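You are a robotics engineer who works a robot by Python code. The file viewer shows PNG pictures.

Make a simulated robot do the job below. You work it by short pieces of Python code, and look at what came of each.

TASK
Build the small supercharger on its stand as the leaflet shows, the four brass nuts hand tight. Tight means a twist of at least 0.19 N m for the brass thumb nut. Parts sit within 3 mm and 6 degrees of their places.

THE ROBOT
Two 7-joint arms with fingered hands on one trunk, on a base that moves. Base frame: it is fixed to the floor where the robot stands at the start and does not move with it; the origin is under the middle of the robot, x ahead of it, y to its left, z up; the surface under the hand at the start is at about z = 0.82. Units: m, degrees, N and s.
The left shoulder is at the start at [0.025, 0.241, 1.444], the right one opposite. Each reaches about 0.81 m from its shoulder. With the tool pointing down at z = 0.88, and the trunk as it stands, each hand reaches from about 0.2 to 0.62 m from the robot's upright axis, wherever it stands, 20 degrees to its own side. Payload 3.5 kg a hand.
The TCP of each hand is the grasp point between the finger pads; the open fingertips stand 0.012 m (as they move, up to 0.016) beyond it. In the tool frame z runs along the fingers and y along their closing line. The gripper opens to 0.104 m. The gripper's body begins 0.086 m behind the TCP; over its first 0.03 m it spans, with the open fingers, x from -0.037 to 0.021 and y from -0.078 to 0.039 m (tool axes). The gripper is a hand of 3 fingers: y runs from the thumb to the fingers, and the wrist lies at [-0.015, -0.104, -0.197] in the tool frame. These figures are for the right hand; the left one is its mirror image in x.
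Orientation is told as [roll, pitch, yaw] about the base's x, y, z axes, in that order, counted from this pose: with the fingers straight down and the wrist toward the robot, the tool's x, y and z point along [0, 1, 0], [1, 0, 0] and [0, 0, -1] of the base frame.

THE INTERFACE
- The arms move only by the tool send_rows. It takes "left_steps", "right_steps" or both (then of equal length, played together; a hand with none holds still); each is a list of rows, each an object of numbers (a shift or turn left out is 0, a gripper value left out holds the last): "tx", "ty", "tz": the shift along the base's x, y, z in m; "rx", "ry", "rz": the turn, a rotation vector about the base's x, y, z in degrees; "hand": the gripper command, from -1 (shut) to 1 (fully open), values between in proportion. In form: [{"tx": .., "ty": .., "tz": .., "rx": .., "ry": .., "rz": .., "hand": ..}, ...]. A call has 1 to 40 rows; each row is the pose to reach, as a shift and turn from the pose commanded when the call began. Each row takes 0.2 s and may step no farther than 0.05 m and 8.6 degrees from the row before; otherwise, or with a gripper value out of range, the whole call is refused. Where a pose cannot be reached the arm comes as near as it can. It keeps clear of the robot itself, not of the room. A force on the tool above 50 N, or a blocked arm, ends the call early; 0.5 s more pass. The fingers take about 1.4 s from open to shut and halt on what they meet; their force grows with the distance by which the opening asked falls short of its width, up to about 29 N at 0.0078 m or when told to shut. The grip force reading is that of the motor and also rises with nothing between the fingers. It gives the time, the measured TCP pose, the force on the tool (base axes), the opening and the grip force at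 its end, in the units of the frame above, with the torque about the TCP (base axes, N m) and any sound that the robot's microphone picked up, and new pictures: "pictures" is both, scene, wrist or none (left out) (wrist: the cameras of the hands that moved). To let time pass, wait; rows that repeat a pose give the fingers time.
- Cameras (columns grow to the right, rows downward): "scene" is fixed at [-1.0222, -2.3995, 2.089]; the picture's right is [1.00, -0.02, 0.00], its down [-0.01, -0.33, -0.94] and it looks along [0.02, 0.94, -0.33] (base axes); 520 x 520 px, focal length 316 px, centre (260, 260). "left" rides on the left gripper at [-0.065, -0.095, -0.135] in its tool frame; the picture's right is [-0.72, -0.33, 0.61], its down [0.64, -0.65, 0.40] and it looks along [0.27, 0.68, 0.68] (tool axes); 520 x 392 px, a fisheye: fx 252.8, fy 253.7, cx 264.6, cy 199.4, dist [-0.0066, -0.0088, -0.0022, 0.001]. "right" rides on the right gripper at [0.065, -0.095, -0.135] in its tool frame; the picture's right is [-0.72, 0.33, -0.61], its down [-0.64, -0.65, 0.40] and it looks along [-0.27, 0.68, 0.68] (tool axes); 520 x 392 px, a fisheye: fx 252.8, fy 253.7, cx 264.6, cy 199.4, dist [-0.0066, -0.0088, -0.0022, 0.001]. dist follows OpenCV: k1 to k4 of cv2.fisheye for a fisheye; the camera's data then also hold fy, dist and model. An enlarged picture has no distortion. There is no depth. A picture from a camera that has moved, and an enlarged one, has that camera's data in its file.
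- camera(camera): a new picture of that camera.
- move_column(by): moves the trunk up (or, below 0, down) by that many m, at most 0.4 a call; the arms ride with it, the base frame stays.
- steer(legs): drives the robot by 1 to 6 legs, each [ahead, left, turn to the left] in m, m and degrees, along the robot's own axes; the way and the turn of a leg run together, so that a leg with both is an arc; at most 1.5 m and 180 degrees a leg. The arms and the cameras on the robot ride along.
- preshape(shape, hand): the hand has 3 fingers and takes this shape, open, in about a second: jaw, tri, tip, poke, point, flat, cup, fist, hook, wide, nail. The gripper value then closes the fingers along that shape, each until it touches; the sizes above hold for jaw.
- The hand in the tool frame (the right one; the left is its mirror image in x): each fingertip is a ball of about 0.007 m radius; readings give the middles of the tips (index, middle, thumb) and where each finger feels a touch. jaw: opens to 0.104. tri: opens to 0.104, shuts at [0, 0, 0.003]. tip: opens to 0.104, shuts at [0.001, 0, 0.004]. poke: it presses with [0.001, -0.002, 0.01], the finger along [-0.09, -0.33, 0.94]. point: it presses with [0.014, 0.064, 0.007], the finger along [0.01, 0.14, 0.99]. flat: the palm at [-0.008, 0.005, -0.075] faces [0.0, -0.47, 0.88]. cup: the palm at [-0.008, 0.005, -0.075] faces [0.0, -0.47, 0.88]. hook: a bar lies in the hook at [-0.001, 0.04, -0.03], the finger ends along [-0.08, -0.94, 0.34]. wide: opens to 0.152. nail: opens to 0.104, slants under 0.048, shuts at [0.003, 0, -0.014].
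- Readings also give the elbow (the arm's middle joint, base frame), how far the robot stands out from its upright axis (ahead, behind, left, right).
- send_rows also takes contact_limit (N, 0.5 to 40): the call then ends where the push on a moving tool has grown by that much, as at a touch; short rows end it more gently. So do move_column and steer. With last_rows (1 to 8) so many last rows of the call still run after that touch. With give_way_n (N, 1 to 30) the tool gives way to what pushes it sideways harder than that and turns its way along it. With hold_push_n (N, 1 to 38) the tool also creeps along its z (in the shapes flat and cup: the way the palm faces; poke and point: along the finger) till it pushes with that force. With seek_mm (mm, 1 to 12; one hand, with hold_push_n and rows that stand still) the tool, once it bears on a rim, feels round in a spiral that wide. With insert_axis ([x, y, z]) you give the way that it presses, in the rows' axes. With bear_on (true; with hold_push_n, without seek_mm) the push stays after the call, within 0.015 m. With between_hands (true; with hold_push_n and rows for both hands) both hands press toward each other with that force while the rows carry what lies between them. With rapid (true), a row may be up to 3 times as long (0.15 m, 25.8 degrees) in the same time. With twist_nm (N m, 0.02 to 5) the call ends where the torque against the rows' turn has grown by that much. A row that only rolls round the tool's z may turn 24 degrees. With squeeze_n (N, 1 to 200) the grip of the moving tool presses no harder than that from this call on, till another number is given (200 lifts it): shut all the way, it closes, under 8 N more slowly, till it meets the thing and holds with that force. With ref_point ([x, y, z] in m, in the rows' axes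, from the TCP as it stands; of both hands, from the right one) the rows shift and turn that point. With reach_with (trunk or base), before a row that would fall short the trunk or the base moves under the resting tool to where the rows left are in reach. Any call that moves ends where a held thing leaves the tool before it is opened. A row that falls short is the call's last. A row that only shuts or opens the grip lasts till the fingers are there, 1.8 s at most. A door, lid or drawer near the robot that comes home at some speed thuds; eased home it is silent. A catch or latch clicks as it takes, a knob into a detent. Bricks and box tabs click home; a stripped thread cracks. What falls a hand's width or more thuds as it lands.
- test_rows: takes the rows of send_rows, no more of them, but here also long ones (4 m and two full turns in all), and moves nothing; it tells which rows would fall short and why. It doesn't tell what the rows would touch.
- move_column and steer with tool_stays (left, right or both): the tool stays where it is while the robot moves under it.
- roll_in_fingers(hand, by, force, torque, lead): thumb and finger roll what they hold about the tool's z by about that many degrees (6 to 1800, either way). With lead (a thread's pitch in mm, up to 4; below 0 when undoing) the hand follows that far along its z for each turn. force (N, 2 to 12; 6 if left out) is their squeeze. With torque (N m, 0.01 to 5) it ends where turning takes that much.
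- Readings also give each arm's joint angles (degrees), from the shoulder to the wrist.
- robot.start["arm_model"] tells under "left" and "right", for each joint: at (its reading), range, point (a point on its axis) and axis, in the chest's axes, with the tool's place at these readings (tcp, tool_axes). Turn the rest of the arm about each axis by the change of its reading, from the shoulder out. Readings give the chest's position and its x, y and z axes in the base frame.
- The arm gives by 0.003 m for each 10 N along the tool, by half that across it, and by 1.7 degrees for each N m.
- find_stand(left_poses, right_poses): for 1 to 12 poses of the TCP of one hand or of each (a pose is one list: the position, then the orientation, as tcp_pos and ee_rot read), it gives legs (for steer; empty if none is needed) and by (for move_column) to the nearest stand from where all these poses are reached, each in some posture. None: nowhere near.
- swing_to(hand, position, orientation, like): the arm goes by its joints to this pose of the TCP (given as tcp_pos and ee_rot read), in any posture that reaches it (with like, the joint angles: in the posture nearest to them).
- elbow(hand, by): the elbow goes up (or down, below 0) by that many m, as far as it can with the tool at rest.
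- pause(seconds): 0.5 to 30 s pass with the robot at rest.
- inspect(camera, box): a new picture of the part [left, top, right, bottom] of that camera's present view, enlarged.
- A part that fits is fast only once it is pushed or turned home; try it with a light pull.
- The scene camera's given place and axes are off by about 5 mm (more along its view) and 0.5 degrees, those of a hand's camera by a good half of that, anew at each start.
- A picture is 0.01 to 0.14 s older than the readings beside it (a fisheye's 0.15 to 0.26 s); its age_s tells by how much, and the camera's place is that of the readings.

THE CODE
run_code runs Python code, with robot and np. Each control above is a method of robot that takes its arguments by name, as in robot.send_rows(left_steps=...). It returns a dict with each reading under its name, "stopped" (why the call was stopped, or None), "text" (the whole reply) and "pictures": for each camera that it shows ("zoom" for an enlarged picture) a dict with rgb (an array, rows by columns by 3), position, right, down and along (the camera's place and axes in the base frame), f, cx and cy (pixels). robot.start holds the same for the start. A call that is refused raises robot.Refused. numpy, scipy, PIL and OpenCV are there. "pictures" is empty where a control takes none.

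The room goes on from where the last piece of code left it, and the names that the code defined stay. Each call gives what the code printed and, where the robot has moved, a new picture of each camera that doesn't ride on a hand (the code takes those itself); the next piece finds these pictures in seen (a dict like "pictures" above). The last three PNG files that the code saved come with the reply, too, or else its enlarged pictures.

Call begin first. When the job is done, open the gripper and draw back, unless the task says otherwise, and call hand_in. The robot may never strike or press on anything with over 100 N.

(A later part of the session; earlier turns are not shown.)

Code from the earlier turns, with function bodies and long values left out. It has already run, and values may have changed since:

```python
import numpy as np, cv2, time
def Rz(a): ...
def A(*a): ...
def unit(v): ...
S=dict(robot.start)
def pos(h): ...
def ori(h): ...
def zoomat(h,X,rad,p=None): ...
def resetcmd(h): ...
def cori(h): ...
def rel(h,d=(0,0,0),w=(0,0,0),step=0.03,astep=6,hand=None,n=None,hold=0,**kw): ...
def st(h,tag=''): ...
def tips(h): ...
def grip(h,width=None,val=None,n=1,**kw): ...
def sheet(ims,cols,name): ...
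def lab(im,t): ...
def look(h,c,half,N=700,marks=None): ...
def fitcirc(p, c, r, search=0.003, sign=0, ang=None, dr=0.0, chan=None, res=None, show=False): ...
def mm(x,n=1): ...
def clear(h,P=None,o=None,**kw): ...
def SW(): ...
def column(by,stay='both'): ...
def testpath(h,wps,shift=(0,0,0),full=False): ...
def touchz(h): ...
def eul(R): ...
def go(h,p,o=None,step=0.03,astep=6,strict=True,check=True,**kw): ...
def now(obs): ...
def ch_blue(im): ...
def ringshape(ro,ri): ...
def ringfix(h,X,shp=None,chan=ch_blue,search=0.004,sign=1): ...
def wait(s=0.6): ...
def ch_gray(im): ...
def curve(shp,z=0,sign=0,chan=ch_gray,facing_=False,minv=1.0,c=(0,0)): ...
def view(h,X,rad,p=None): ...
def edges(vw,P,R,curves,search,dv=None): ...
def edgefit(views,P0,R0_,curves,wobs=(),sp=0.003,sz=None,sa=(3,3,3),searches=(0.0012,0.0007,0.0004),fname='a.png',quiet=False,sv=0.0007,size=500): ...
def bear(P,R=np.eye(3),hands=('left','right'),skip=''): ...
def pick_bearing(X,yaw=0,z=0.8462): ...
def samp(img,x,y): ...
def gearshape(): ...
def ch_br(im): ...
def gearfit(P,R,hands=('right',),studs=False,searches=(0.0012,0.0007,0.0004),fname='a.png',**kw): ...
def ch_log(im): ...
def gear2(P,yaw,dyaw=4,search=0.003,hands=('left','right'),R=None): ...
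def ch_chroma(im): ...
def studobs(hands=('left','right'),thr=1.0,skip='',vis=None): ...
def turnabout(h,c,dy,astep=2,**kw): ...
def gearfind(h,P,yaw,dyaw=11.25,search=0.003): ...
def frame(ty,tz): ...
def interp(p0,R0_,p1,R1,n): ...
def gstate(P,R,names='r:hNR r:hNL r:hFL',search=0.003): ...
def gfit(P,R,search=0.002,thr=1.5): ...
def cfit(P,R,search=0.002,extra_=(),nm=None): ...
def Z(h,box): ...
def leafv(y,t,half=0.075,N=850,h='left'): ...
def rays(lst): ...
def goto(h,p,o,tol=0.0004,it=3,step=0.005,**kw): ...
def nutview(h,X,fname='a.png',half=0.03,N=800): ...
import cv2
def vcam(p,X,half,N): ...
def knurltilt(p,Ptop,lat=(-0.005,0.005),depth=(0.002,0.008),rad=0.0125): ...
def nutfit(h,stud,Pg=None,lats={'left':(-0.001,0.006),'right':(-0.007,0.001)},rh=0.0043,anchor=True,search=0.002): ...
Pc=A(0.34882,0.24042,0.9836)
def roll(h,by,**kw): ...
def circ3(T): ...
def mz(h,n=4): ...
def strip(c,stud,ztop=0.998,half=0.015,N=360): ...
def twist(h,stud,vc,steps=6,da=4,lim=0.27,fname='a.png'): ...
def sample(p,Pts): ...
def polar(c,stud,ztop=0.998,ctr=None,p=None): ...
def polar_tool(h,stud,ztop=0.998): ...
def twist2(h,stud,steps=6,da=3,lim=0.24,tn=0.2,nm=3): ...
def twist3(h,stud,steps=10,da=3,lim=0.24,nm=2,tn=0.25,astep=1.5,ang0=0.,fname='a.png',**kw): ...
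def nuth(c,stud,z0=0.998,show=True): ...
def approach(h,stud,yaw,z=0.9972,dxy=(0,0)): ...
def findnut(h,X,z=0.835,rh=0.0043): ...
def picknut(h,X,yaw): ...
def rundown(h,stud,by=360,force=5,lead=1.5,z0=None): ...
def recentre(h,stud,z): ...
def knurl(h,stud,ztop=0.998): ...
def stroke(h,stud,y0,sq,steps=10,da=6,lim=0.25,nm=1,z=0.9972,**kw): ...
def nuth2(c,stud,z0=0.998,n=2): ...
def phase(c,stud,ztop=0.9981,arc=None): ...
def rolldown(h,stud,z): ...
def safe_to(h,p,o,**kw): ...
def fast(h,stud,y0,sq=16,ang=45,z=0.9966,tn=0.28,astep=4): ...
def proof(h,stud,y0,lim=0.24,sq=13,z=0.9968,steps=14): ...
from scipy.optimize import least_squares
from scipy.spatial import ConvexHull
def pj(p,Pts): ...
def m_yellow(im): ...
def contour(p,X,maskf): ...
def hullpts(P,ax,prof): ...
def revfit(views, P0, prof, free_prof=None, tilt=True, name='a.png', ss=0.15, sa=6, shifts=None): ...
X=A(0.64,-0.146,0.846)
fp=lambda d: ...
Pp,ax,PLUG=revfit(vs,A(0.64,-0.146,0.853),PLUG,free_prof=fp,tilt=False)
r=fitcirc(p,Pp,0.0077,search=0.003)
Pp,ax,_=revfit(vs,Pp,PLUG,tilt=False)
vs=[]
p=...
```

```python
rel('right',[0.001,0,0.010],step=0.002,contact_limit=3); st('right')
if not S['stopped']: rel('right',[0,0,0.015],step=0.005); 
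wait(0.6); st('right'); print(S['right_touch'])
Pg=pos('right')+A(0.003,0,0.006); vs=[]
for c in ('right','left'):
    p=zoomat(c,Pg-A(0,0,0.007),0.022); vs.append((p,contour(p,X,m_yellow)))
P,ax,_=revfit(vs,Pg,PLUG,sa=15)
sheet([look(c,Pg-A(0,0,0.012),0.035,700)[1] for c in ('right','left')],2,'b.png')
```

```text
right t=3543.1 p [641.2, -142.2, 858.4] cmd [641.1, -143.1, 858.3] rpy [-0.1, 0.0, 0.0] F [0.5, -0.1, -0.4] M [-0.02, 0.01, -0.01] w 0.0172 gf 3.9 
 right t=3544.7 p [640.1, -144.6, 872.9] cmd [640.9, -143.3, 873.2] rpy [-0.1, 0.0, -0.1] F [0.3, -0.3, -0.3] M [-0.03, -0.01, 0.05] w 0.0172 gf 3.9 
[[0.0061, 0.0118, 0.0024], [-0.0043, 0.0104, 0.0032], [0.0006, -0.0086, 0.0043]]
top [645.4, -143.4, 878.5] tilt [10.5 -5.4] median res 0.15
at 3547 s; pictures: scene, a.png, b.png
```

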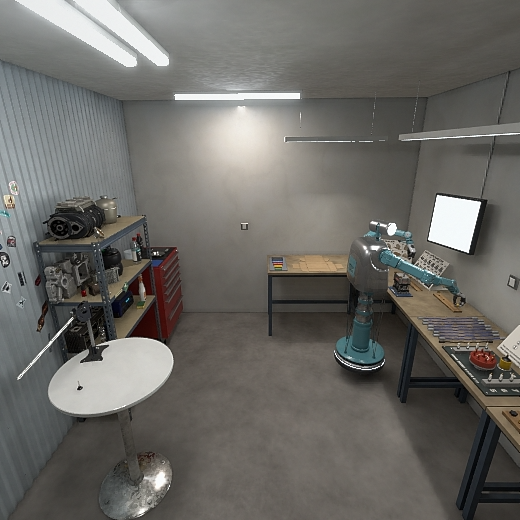

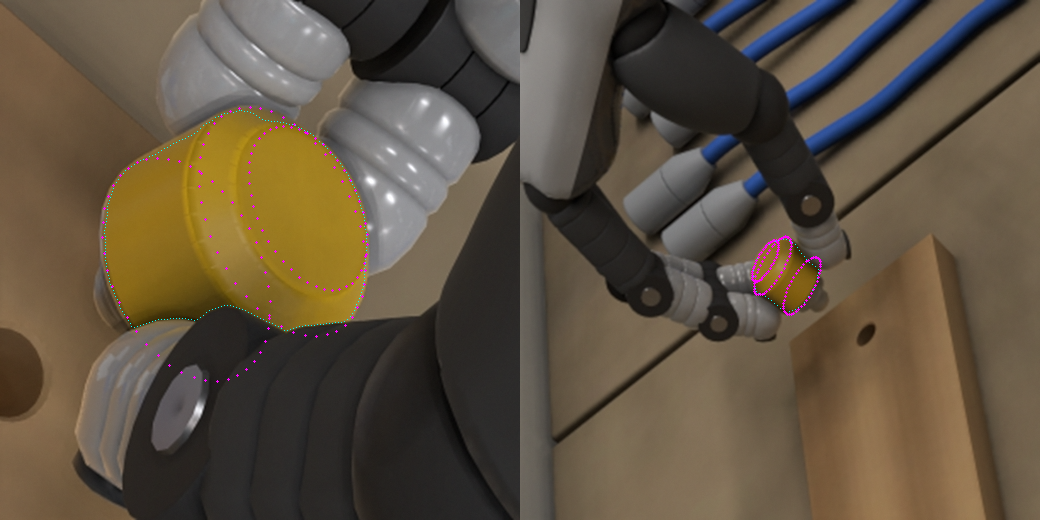

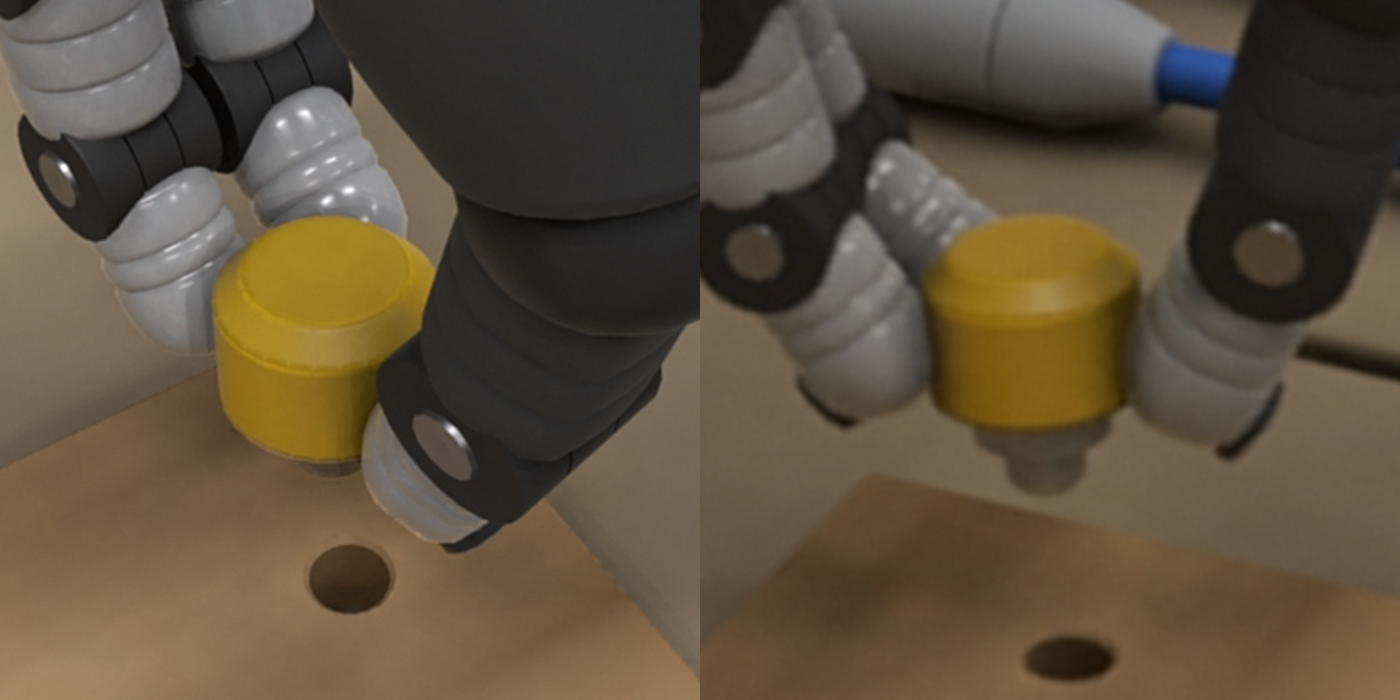

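```python
def rotto(a,b):
    a=unit(a); b=unit(b); v=np.cross(a,b); s=np.linalg.norm(v)
    from scipy.spatial.transform import Rotation as Rot_
    return Rot_.from_rotvec(v/(s+1e-12)*np.arctan2(s,a@b)).as_matrix()
Gp=(ori('right').T@(P-pos('right')), ori('right').T@ax); print(mm(Gp[0]),Gp[1])
def toolfor_axis(G,Ptop,R0):
    R=rotto(R0@G[1],A(0,0,1))@R0
    return Ptop-R@G[0],R
go('right',(0.62,-0.13,0.97),[0,0,0],step=0.02); go('right',(0.45,0.05,1.07),[0,0,0],step=0.025); st('right')
column(0.08)
HOLE=Pc+Rz(-2.44)@A(0,0.026,0); print(mm(HOLE))
R0=Rz(-5)@ori('right')
T,R=toolfor_axis(Gp,HOLE+A(0,0,0.045),R0); print(mm(T),clear('right',T,R),clear('right',T-A(0,0,0.026),R))
go('right',T+A(0,0,0.045),R,step=0.02); go('right',T,R,step=0.008); wait(0.6); st('right')
sheet([look(c,HOLE+A(0,0,0.02),0.045,800)[1] for c in ('right','left')],2,'b.png')
```

```text
[1.2, 5.3, -5.6] [-0.09329062  0.17960482 -0.97930535]
 right t=3554.0 p [448.8, 49.8, 1069.9] cmd [449.8, 50.0, 1070.0] rpy [-0.1, 0.0, -0.2] F [0.5, 0.4, 0.7] M [0.0, -0.02, 0.01] w 0.0171 gf 4.1 
   > right_touch: [[0.0056, 0.0123, 0.003], [-0.005, 0.0098, 0.0032], [0.0014, -0.0089, 0.0045]]
   > stops so far: 1, the hardest at 61 N
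chest [0.0147, 0.1688, 1.3455]
[349.9, 266.4, 983.6]
[345.6, 265.0, 1022.3] [(22, 'fing', 'shaft'), (29, 'thumb', 'NL'), (35, 'thumb', 'shaft')] [(15, 'thumb', 'NL'), (20, 'fing', 'shaft'), (25, 'fing', 'FL')]
!! go right err [-0.0001  0.0008 -0.0005] [-0.4  0.3  2.5] None
   > right_touch: [[0.0059, 0.0116, 0.0031], [-0.0052, 0.0105, 0.0029], [0.0006, -0.0088, 0.0044]]
   > right joints allow a turn about the tool's z of: [30.0, -200.0]
   > stops so far: 1, the hardest at 61 N
 right t=3559.1 p [345.7, 263.3, 1068.3] cmd [345.6, 264.1, 1067.8] rpy [-5.6, -10.5, -4.6] F [-0.1, 0.2, -0.1] M [0.01, 0.02, -0.02] w 0.0171 gf 4.6 
Traceback (most recent call last):
  File "code301", line 14, in <module>
    go('right',T+A(0,0,0.045),R,step=0.02); go('right',T,R,step=0.008); wait(0.6); st('right')
    ~~^^^^^^^^^^^^^^^^^^^^^^^^^^^^^^^^^^^^
Halt: go fell short
at 3559 s; pictures: scene
```

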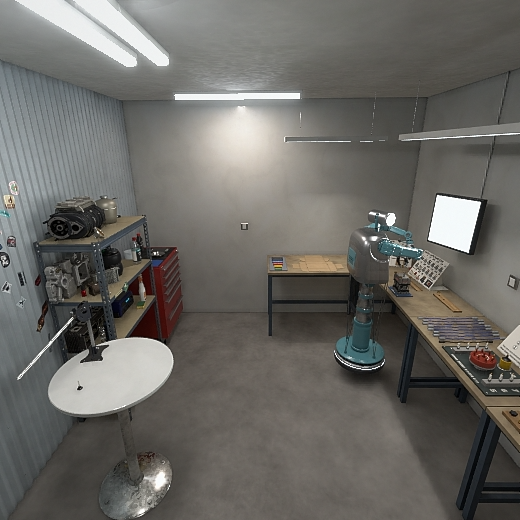

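```python
wait(0.6); st('right'); print(eul(R), S['right_joint angles'])
print(np.round(R,3)); print(np.round(ori('right'),3)); print(np.round(cori('right'),3))
print(testpath('right',[(T,R),(T-A(0,0,0.027),R)]))
```

```text
right t=3561.8 p [345.7, 263.2, 1068.3] cmd [345.6, 264.1, 1067.8] rpy [-5.5, -10.4, -4.6] F [0.8, -0.4, -0.5] M [0.0, 0.02, 0.0] w 0.0171 gf 3.8 
[169.61, 5.35, 84.41] [77.6, -11.8, -99.8, 103.9, 34.5, -115.2, 112.9]
[[ 0.097  0.981  0.171]
 [ 0.991 -0.079 -0.109]
 [-0.093  0.18  -0.979]]
[[ 0.184  0.968  0.17 ]
 [ 0.98  -0.167 -0.11 ]
 [-0.078  0.186 -0.979]]
[[ 0.141  0.975  0.171]
 [ 0.986 -0.123 -0.11 ]
 [-0.086  0.184 -0.979]]
every row is in reach
at 3562 s; pictures: scene
```

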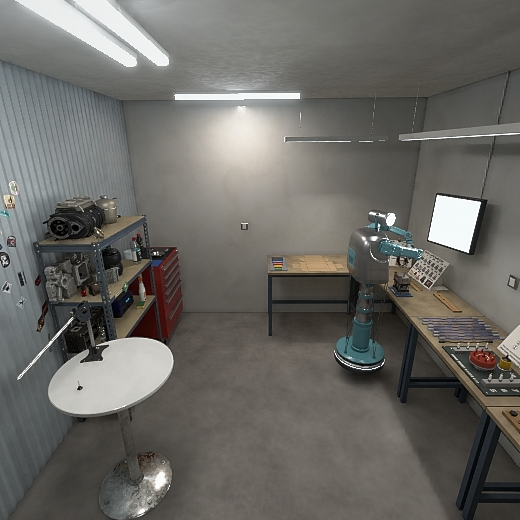

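```python
R0=np.array([[0,1,0],[1,0,0],[0,0,-1.]]).T
resetcmd('right'); print(np.round(ori('right'),3)); print(np.round(ori('left'),3),S['left_ee_rot']); print(np.round(cori('left'),3))
go('right',T,R,step=0.008); wait(0.6); st('right')
sheet([look(c,HOLE+A(0,0,0.02),0.045,800)[1] for c in ('right','left')],2,'b.png')
```

```text
[[ 0.097  0.98   0.171]
 [ 0.991 -0.079 -0.11 ]
 [-0.094  0.181 -0.979]]
[[ 0.965  0.258 -0.037]
 [ 0.261 -0.956  0.136]
 [-0.    -0.141 -0.99 ]] [0.0, 8.1, -74.9]
[[ 0.965  0.258 -0.037]
 [ 0.261 -0.956  0.136]
 [-0.    -0.141 -0.99 ]]
 right t=3566.5 p [345.4, 265.4, 1021.3] cmd [345.5, 265.1, 1021.8] rpy [-5.5, -10.4, -4.6] F [0.4, -0.5, -0.2] M [-0.03, 0.0, 0.01] w 0.0171 gf 3.4
at 3568 s; pictures: scene, b.png
```

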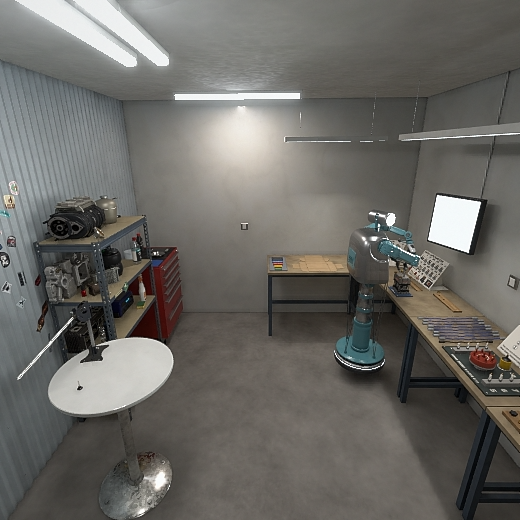

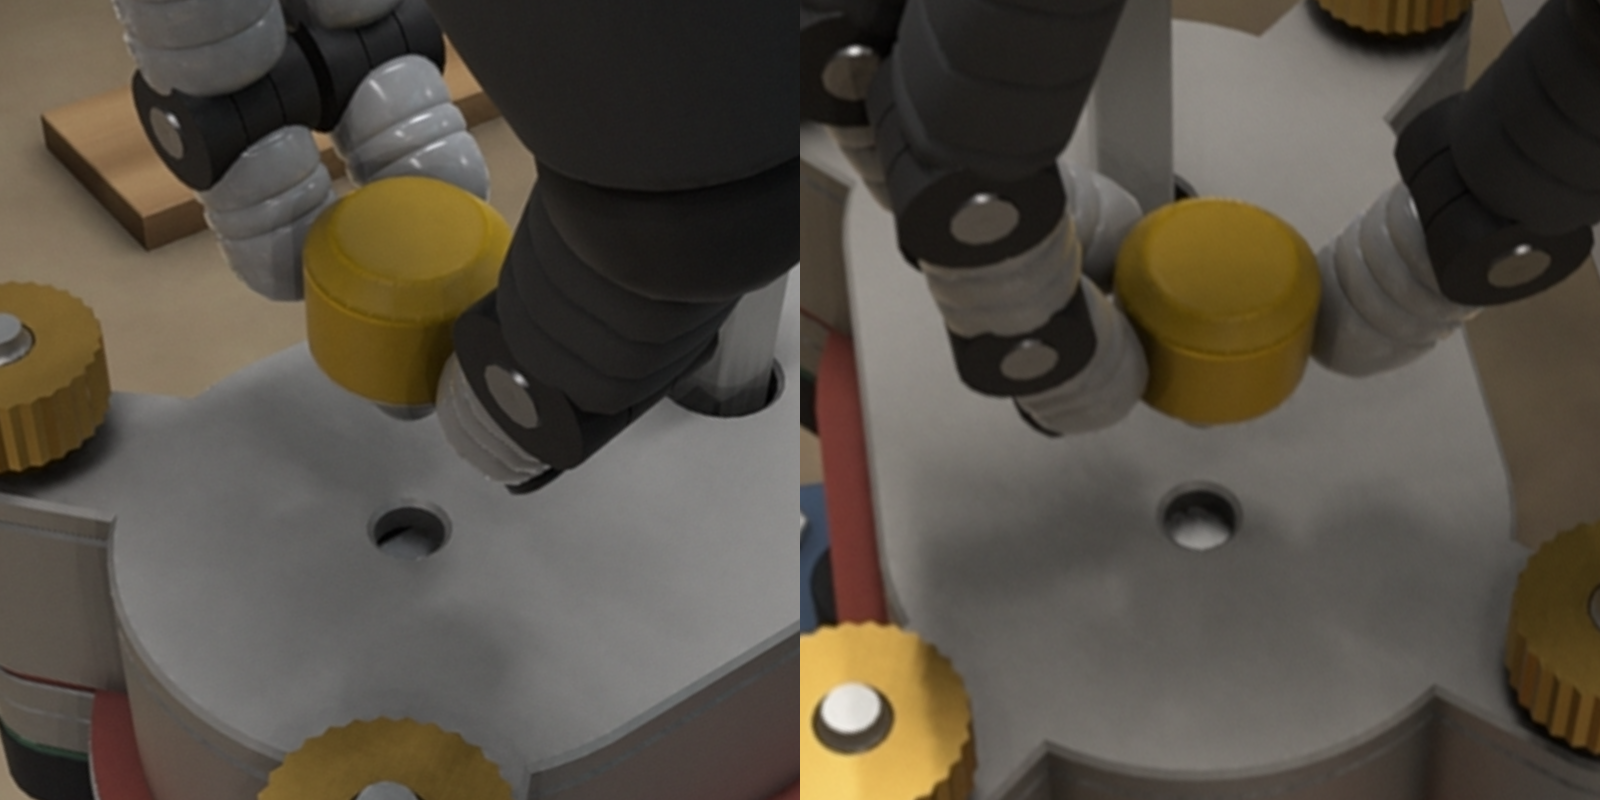

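```python
def plugfit(Pg,sa=8):
    vs=[]
    for c in ('right','left'):
        p=zoomat(c,Pg-A(0,0,0.007),0.020); vs.append((p,contour(p,Pg,m_yellow)))
    return revfit(vs,Pg,PLUG,sa=sa)[:2]
ob=[];ims=[]
for c in ('right','left'):
    p=zoomat(c,HOLE,0.015); r=fitcirc(p,A(HOLE[0],HOLE[1]-0.002,0.9831),0.0049,search=0.003); ob.append((np.array(p['position']),r[0])); ims.append(lab(r[3],'%.1f'%r[2])); print(c,mm(r[0]))
H,e=rays(ob); print('hole',mm(H),e); sheet(ims,2,'b.png')
P,ax=plugfit(HOLE+A(0,0,0.044))
tipP=P-ax*0.027; print('stem tip',mm(tipP),'off',mm(tipP-H))
```

```text
right [348.2, 266.5, 983.1]
left [350.1, 266.8, 983.1]
hole [349.8, 265.3, 981.1] [0.02, 0.02]
top [347.0, 267.6, 1027.6] tilt [-13.1  11.7] median res 0.44 
stem tip [352.9, 262.3, 1001.8] off [3.1, -3.0, 20.7]
at 3571 s; pictures: b.png, a.png
```

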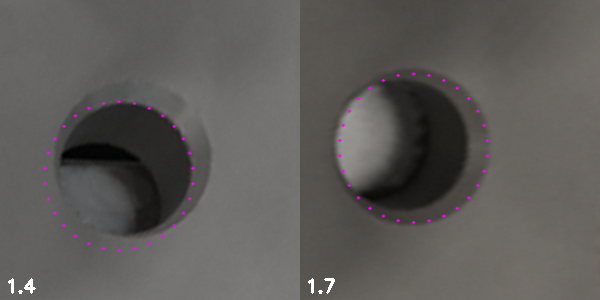

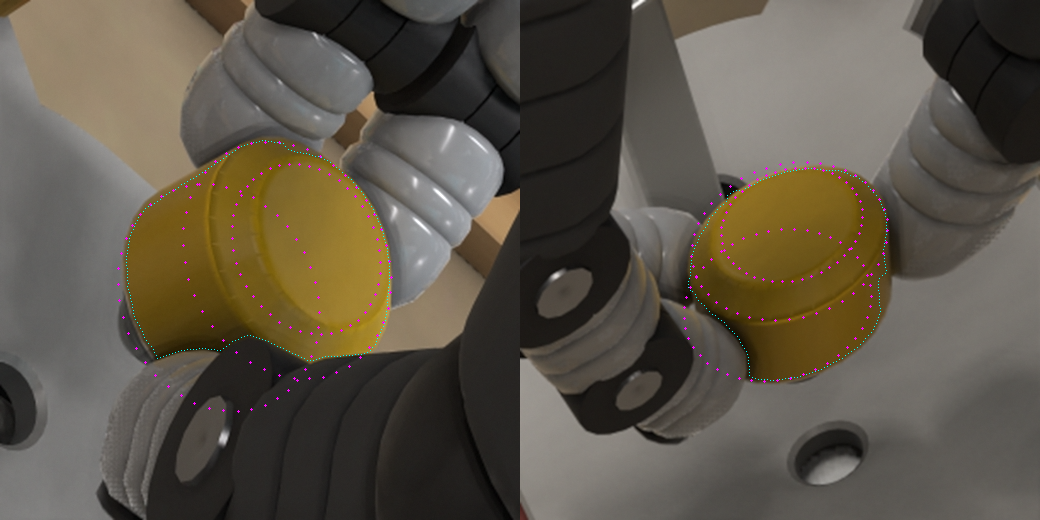

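```python
def m_yellow(im):
    f=cv2.GaussianBlur(im.astype(np.float32),(0,0),1.0); return (f[...,1]-f[...,2])/(f.sum(-1)+1)-0.135
H=A(0.3498,0.2660,0.9831)
def plugfit(Pg,sh,sa=5):
    vs=[]
    for c in ('right','left'):
        p=zoomat(c,Pg-A(0,0,0.007),0.020); vs.append((p,contour(p,Pg,m_yellow)))
    P,ax,_=revfit(vs,Pg,PLUG,tilt=False,shifts=sh)
    return revfit(vs,P,PLUG,sa=sa,shifts=sh)[:2]
SH=[H-A(0.3495,0.2654,0.9831),H-A(0.3502,0.2669,0.9831)]
P,ax=plugfit(A(0.349,0.266,1.028),SH)
tipP=P-ax*0.027; print('stem tip',mm(tipP),'off',mm(tipP-H))
```

```text
top [348.0, 267.4, 1029.8] tilt [ 0. -0.] median res 0.16 
top [348.0, 267.2, 1029.8] tilt [-0.1 -0.8] median res 0.17 
stem tip [348.1, 267.6, 1002.8] off [-1.7, 1.6, 19.7]
at 3574 s; pictures: a.png
```

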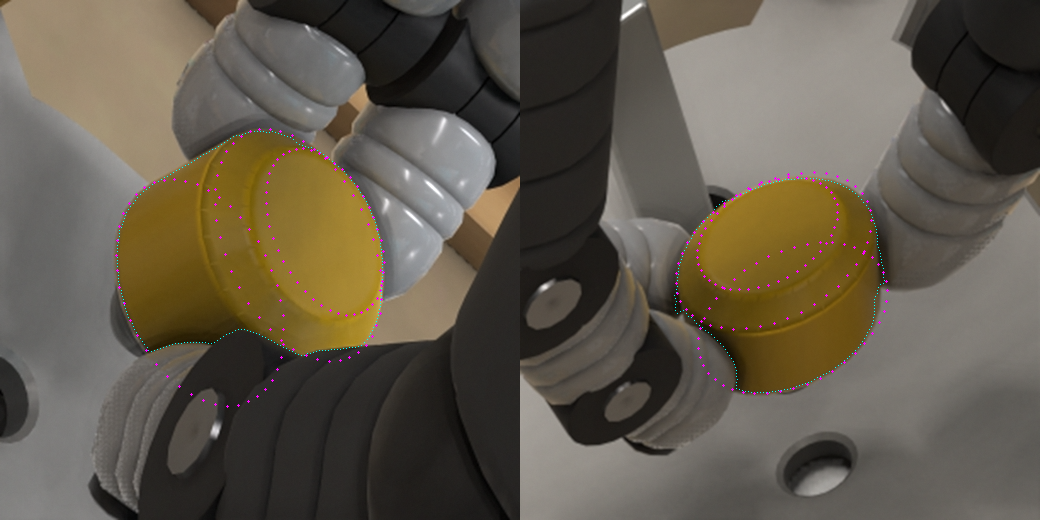

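```python
rel('right',[0.0017,-0.0015,-0.015],step=0.003,contact_limit=3); wait(0.6); st('right')
P,ax=plugfit(A(0.3498,0.266,1.0148),SH)
tipP=P-ax*0.027; print('stem tip',mm(tipP),'off',mm(tipP-H))
sheet([look(c,H+A(0,0,0.012),0.025,800)[1] for c in ('right','left')],2,'b.png')
```

```text
right t=3578.1 p [346.5, 263.5, 1007.7] cmd [347.0, 263.6, 1007.2] rpy [-5.5, -10.4, -4.6] F [0.0, 0.0, -0.4] M [0.0, 0.0, -0.03] w 0.0171 gf 4.2 
top [349.4, 265.3, 1015.0] tilt [0. 0.] median res 0.24 
top [349.7, 265.6, 1015.1] tilt [2.5 1.2] median res 0.21 
stem tip [348.5, 265.0, 988.1] off [-1.3, -1.0, 5.0]
at 3581 s; pictures: scene, a.png, b.png
```

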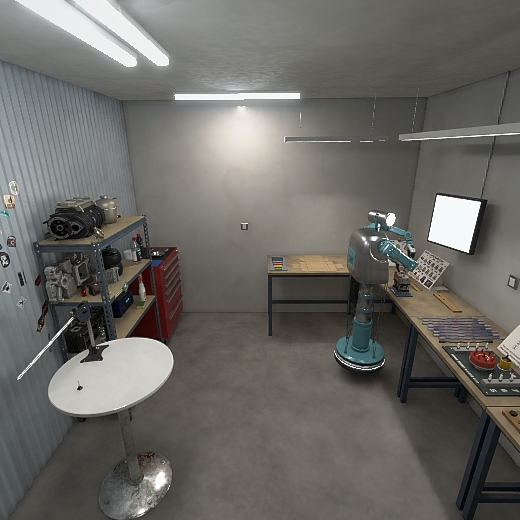

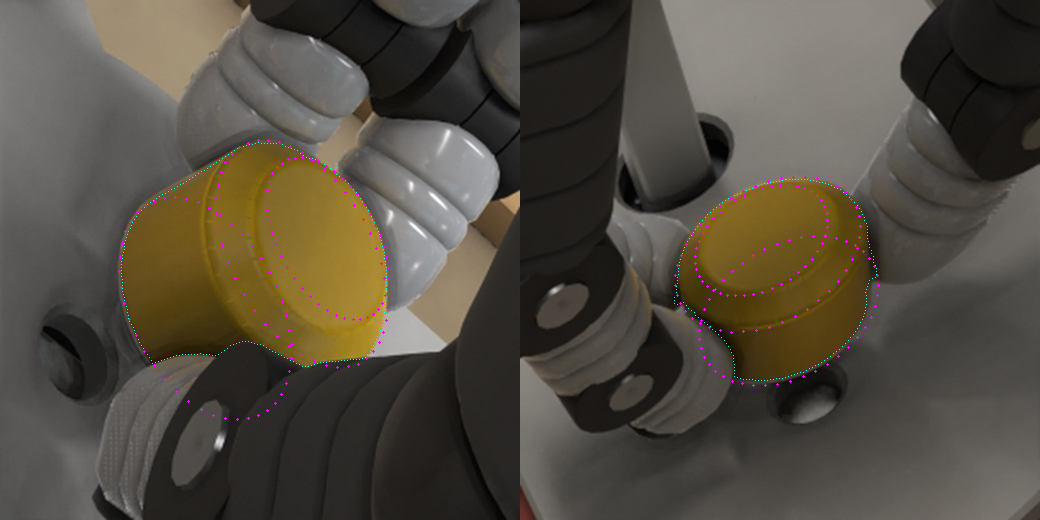

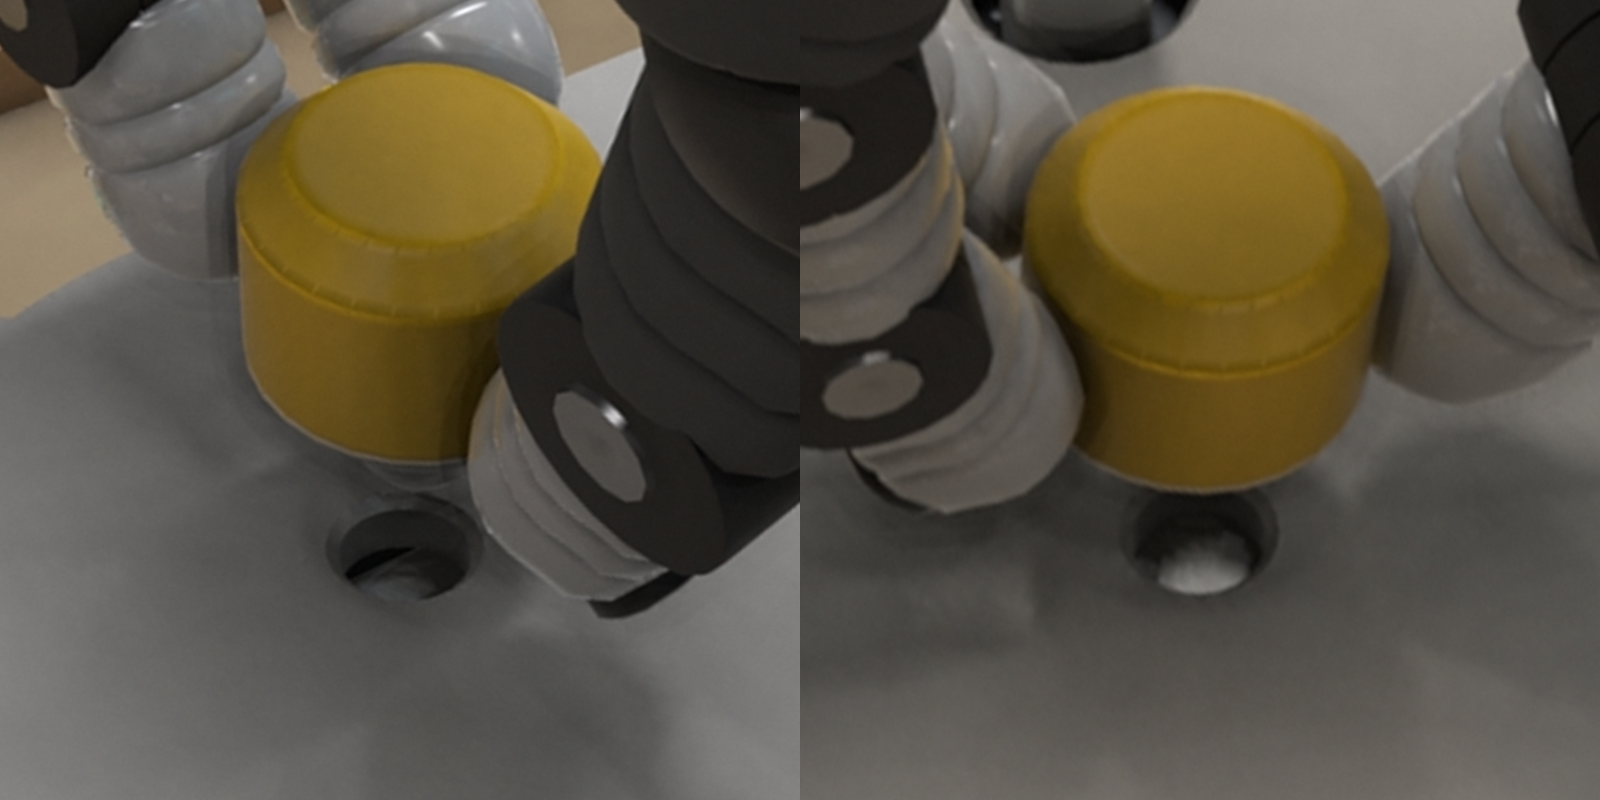

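```python
rel('right',[0.0005,0.0009,-0.003],step=0.001,contact_limit=2.5); wait(0.5); st('right')
i0=[look(c,H+A(0,0,0.012),0.025,450)[1] for c in ('right','left')]
rel('right',[0,0,-0.011],step=0.0008,contact_limit=2.2); st('right'); wait(0.6); st('right'); print(S['right_mean force'],S['right_touch'])
P,ax=plugfit(A(0.3498,0.266,pos('right')[2]+0.0074),SH)
sheet(i0+[look(c,H+A(0,0,0.012),0.025,450)[1] for c in ('right','left')],4,'b.png')
```

```text
right t=3585.3 p [348.2, 265.2, 1003.3] cmd [347.5, 264.5, 1004.2] rpy [-5.5, -10.4, -4.6] F [0.3, 0.8, 0.4] M [-0.03, 0.0, 0.02] w 0.0171 gf 4.2 
 right t=3588.3 p [347.8, 265.0, 999.5] cmd [347.8, 265.0, 999.5] rpy [-5.5, -10.4, -4.6] F [-0.4, 0.1, 0.4] M [-0.03, 0.02, -0.02] w 0.0172 gf 4.1 STOP:stopped in row 8 (right hand): the force on the tool changed by as much as was asked; the commanded pose now lies on the row's line, as far along as the tool got
 right t=3589.0 p [347.9, 265.1, 999.6] cmd [347.8, 265.0, 999.5] rpy [-5.5, -10.4, -4.6] F [-0.1, -0.2, -0.4] M [0.01, -0.01, 0.0] w 0.0172 gf 3.6 
[0.24, 0.02, -0.05] [[0.0061, 0.0122, 0.0026], [-0.0045, 0.0099, 0.0038], [0.0013, -0.0091, 0.0034]]
top [351.1, 266.7, 1008.8] tilt [-0.  0.] median res 0.22 
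top [351.1, 266.9, 1008.8] tilt [-0.3  2. ] median res 0.23
at 3592 s; pictures: scene, a.png, b.png
```

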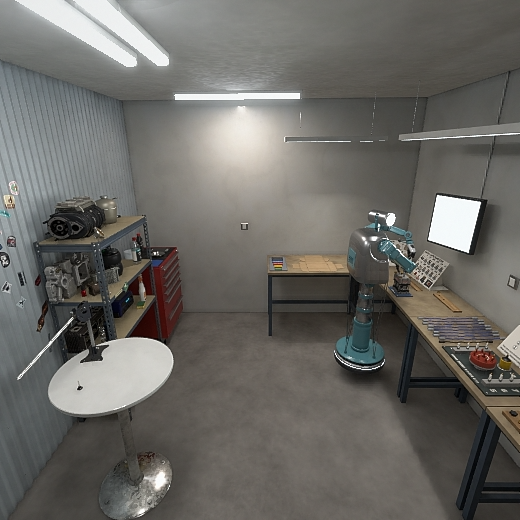

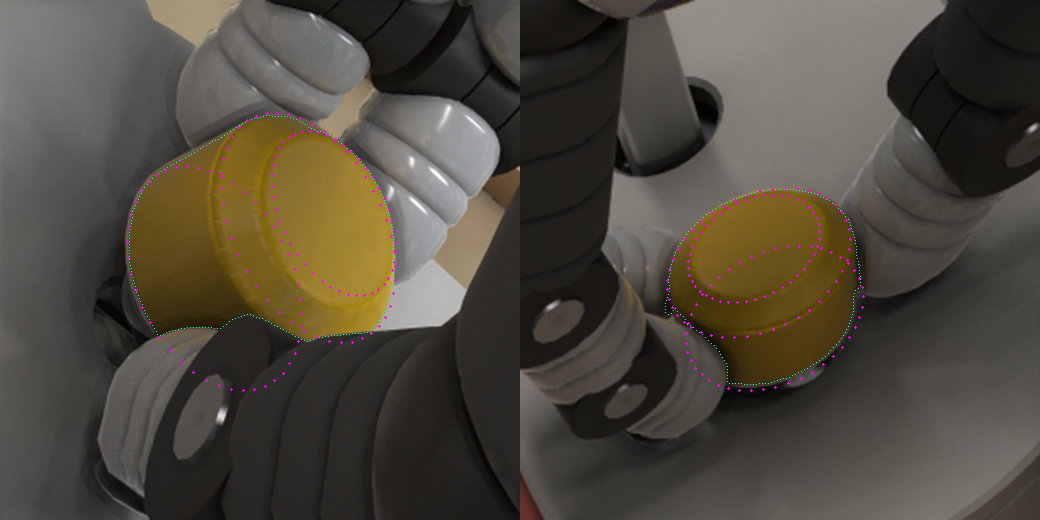

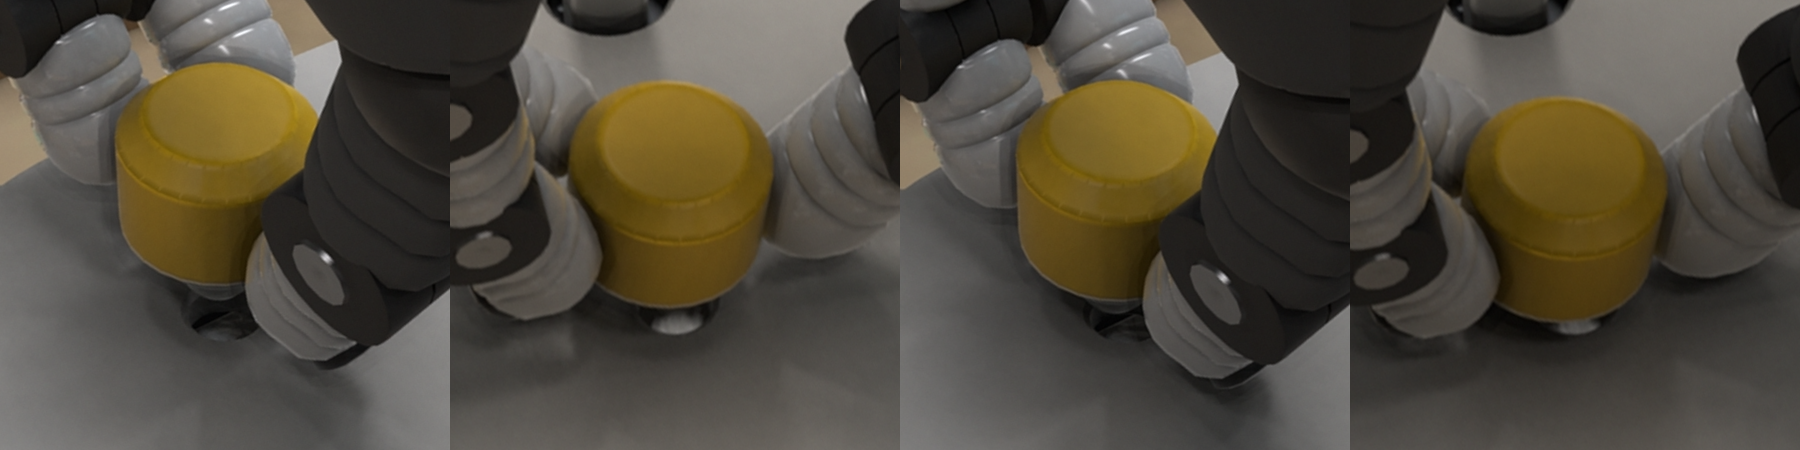

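```python
def pair(X,half=0.02,N=700,name='b.png',mark=True):
    ims=[]
    for c in ('right','left'):
        im=look(c,X,half,N)[1].copy()
        ims.append(im)
    sheet(ims,2,name)
rel('right',[-0.0010,-0.0002,0.0008],step=0.001); wait(0.6); st('right')
P,ax=plugfit(A(0.3498,0.266,pos('right')[2]+0.009),SH)
pair(H+A(0,0,0.008))
```

```text
right t=3595.4 p [347.6, 264.4, 1002.2] cmd [346.8, 264.8, 1000.3] rpy [-5.5, -10.4, -4.6] F [0.8, 0.5, 1.0] M [-0.01, 0.01, 0.04] w 0.018 gf 4.2 
top [350.9, 266.4, 1011.1] tilt [0. 0.] median res 0.30 
top [350.4, 267.7, 1010.8] tilt [-4.1  8.6] median res 0.20
at 3599 s; pictures: scene, a.png, b.png
```

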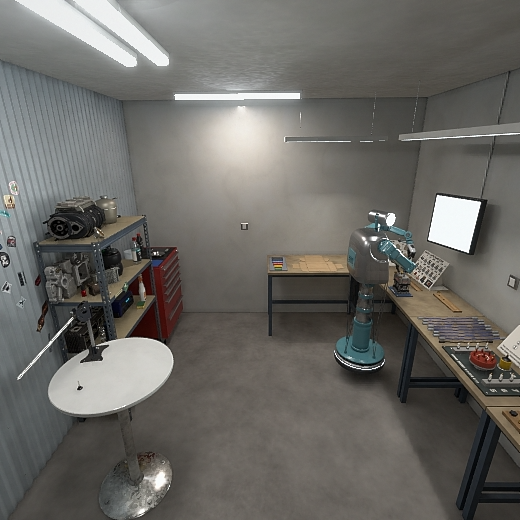

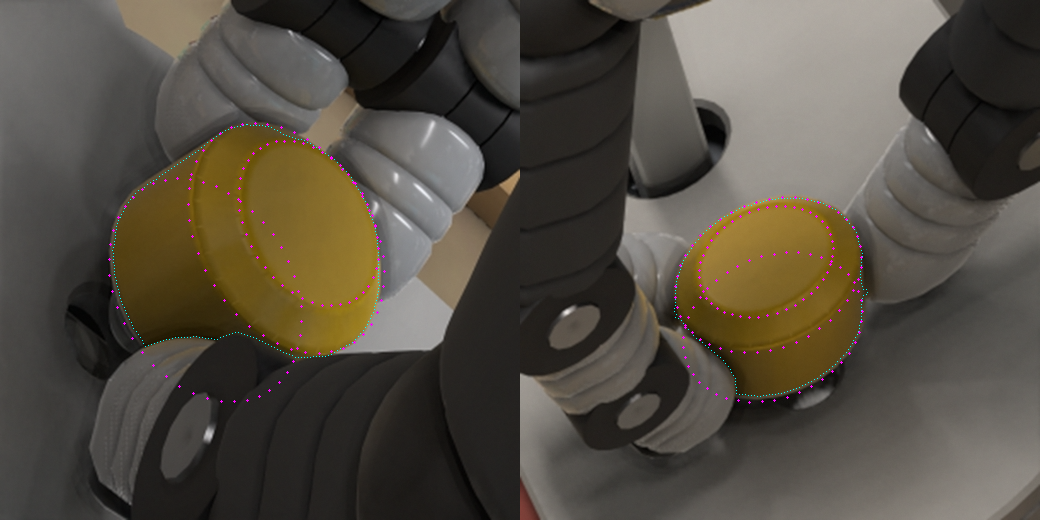

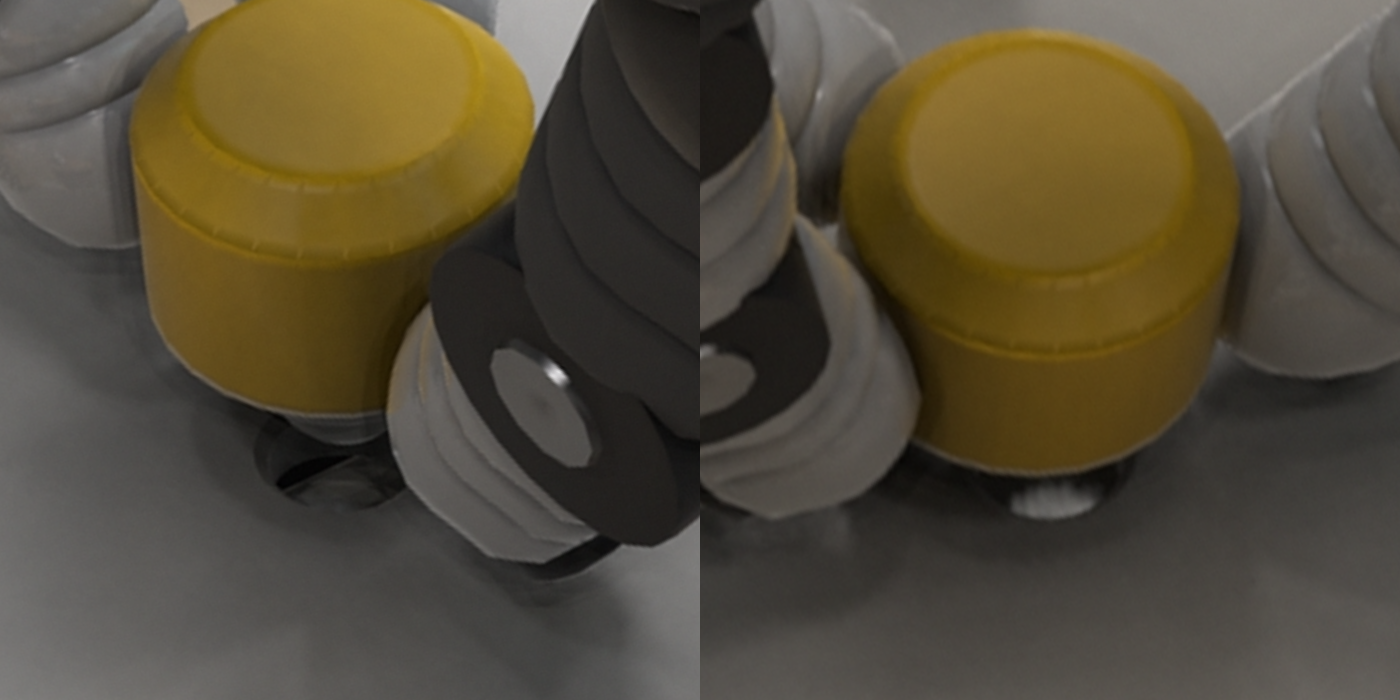

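```python
go('left',(0.46,0.45,1.03),[0,0,-80]); go('left',(0.45,0.45,0.94),[0,0,-80]); st('left')
rel('right',[-0.0008,0.0008,0.0],step=0.001); wait(0.6); st('right')
pair(H+A(0,0,0.008))
```

```text
left t=3603.5 p [448.7, 451.2, 940.7] cmd [449.6, 450.4, 940.2] rpy [0.1, -0.2, -80.1] F [-0.2, 0.4, -0.3] M [-0.01, 0.0, 0.0] w 0.0001 gf 3.8 
 right t=3604.9 p [346.7, 266.5, 1001.3] cmd [346.0, 265.6, 1000.3] rpy [-5.5, -10.4, -4.6] F [-1.0, -0.3, 1.1] M [-0.02, 0.01, 0.01] w 0.0157 gf 4.1
at 3606 s; pictures: scene, b.png
```

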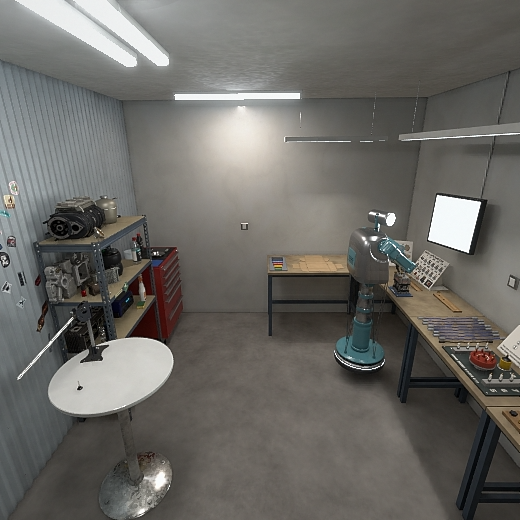

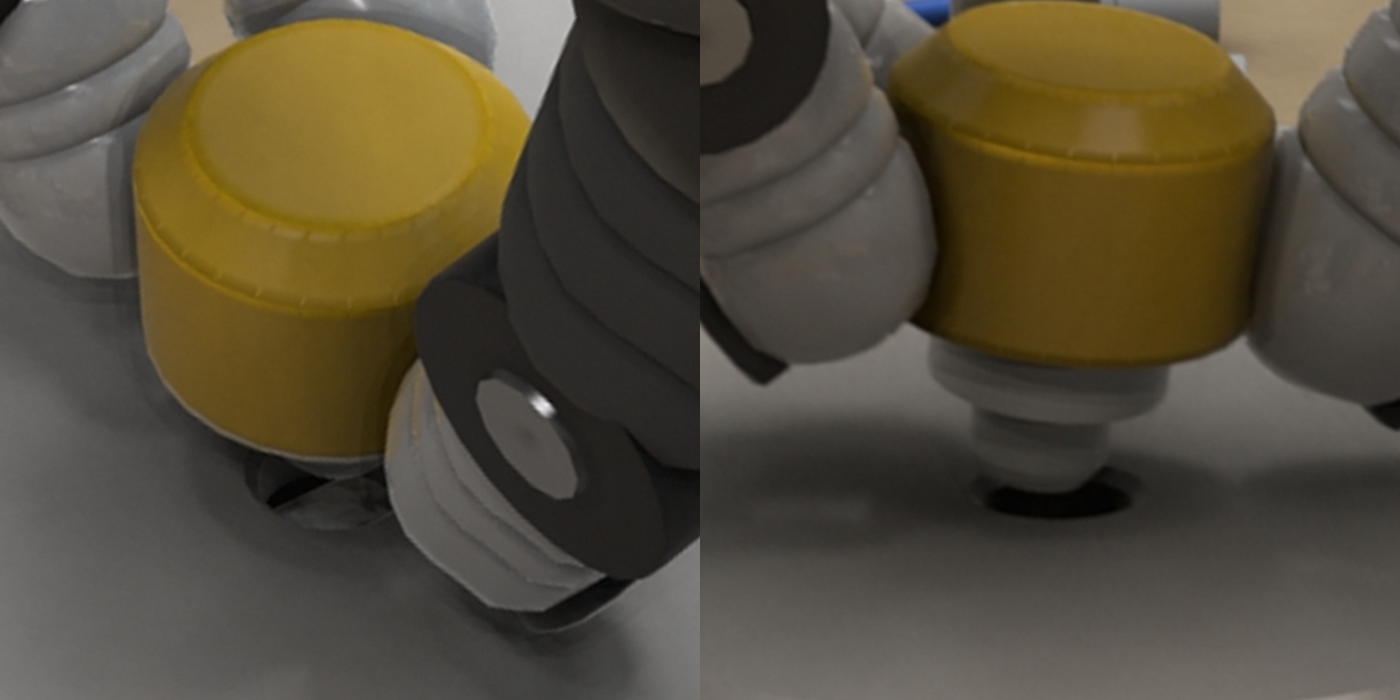

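```python
rel('right',[0.0010,-0.0003,0.0010],[5.5,6.8,0],astep=2,step=0.002); wait(0.6); st('right')
pair(H+A(0,0,0.008))
```

```text
right t=3609.8 p [348.3, 265.8, 1003.3] cmd [347.8, 265.5, 1002.4] rpy [-0.6, -3.3, -5.1] F [-0.2, 0.0, 0.1] M [0.0, 0.04, 0.0] w 0.0163 gf 3.8
at 3611 s; pictures: scene, b.png
```

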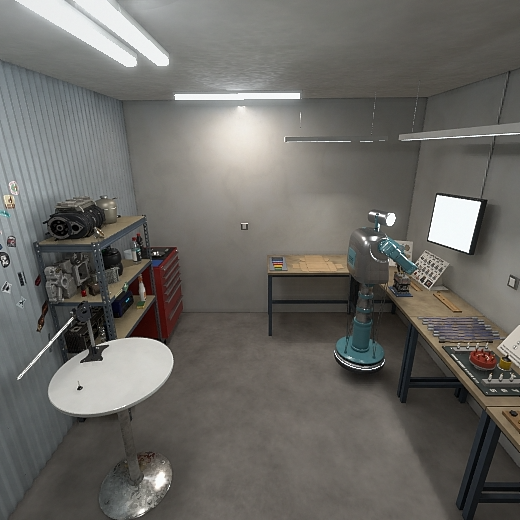

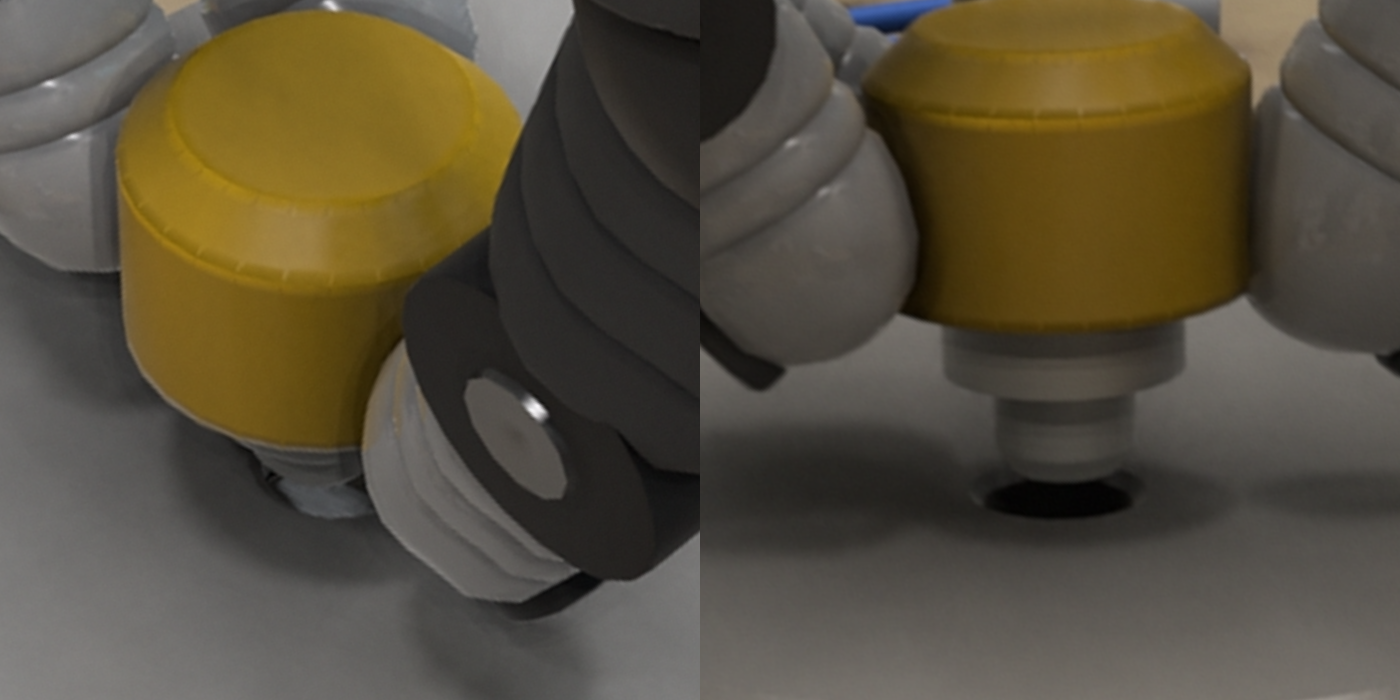

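```python
rel('right',[0.0002,-0.0010,-0.0008],step=0.001); wait(0.6); st('right')
i0=[look(c,H+A(0,0,0.008),0.02,450)[1] for c in ('right','left')]
rel('right',[0,0,-0.009],step=0.0007,contact_limit=2.2); st('right'); wait(0.6); st('right'); print(S['right_mean force'])
sheet(i0+[look(c,H+A(0,0,0.008),0.02,450)[1] for c in ('right','left')],4,'b.png')
```

```text
right t=3614.1 p [348.0, 263.5, 1002.0] cmd [348.0, 264.5, 1001.6] rpy [-0.6, -3.3, -5.1] F [0.4, 0.0, 0.1] M [-0.03, 0.01, -0.03] w 0.0157 gf 4.1 
 right t=3616.6 p [348.8, 264.3, 999.8] cmd [348.8, 264.3, 999.8] rpy [-0.6, -3.3, -5.1] F [0.5, -0.2, 0.5] M [0.01, -0.01, -0.01] w 0.0171 gf 3.8 STOP:stopped in row 5 (right hand): the force on the tool changed by as much as was asked; the commanded pose now lies on the row's line, as far along as the tool got
 right t=3617.4 p [348.8, 264.4, 999.9] cmd [348.8, 264.3, 999.8] rpy [-0.6, -3.3, -5.1] F [0.0, 0.3, -1.5] M [-0.02, 0.02, 0.0] w 0.017 gf 4.3 
[0.32, 0.02, -0.41]
at 3618 s; pictures: scene, b.png
```

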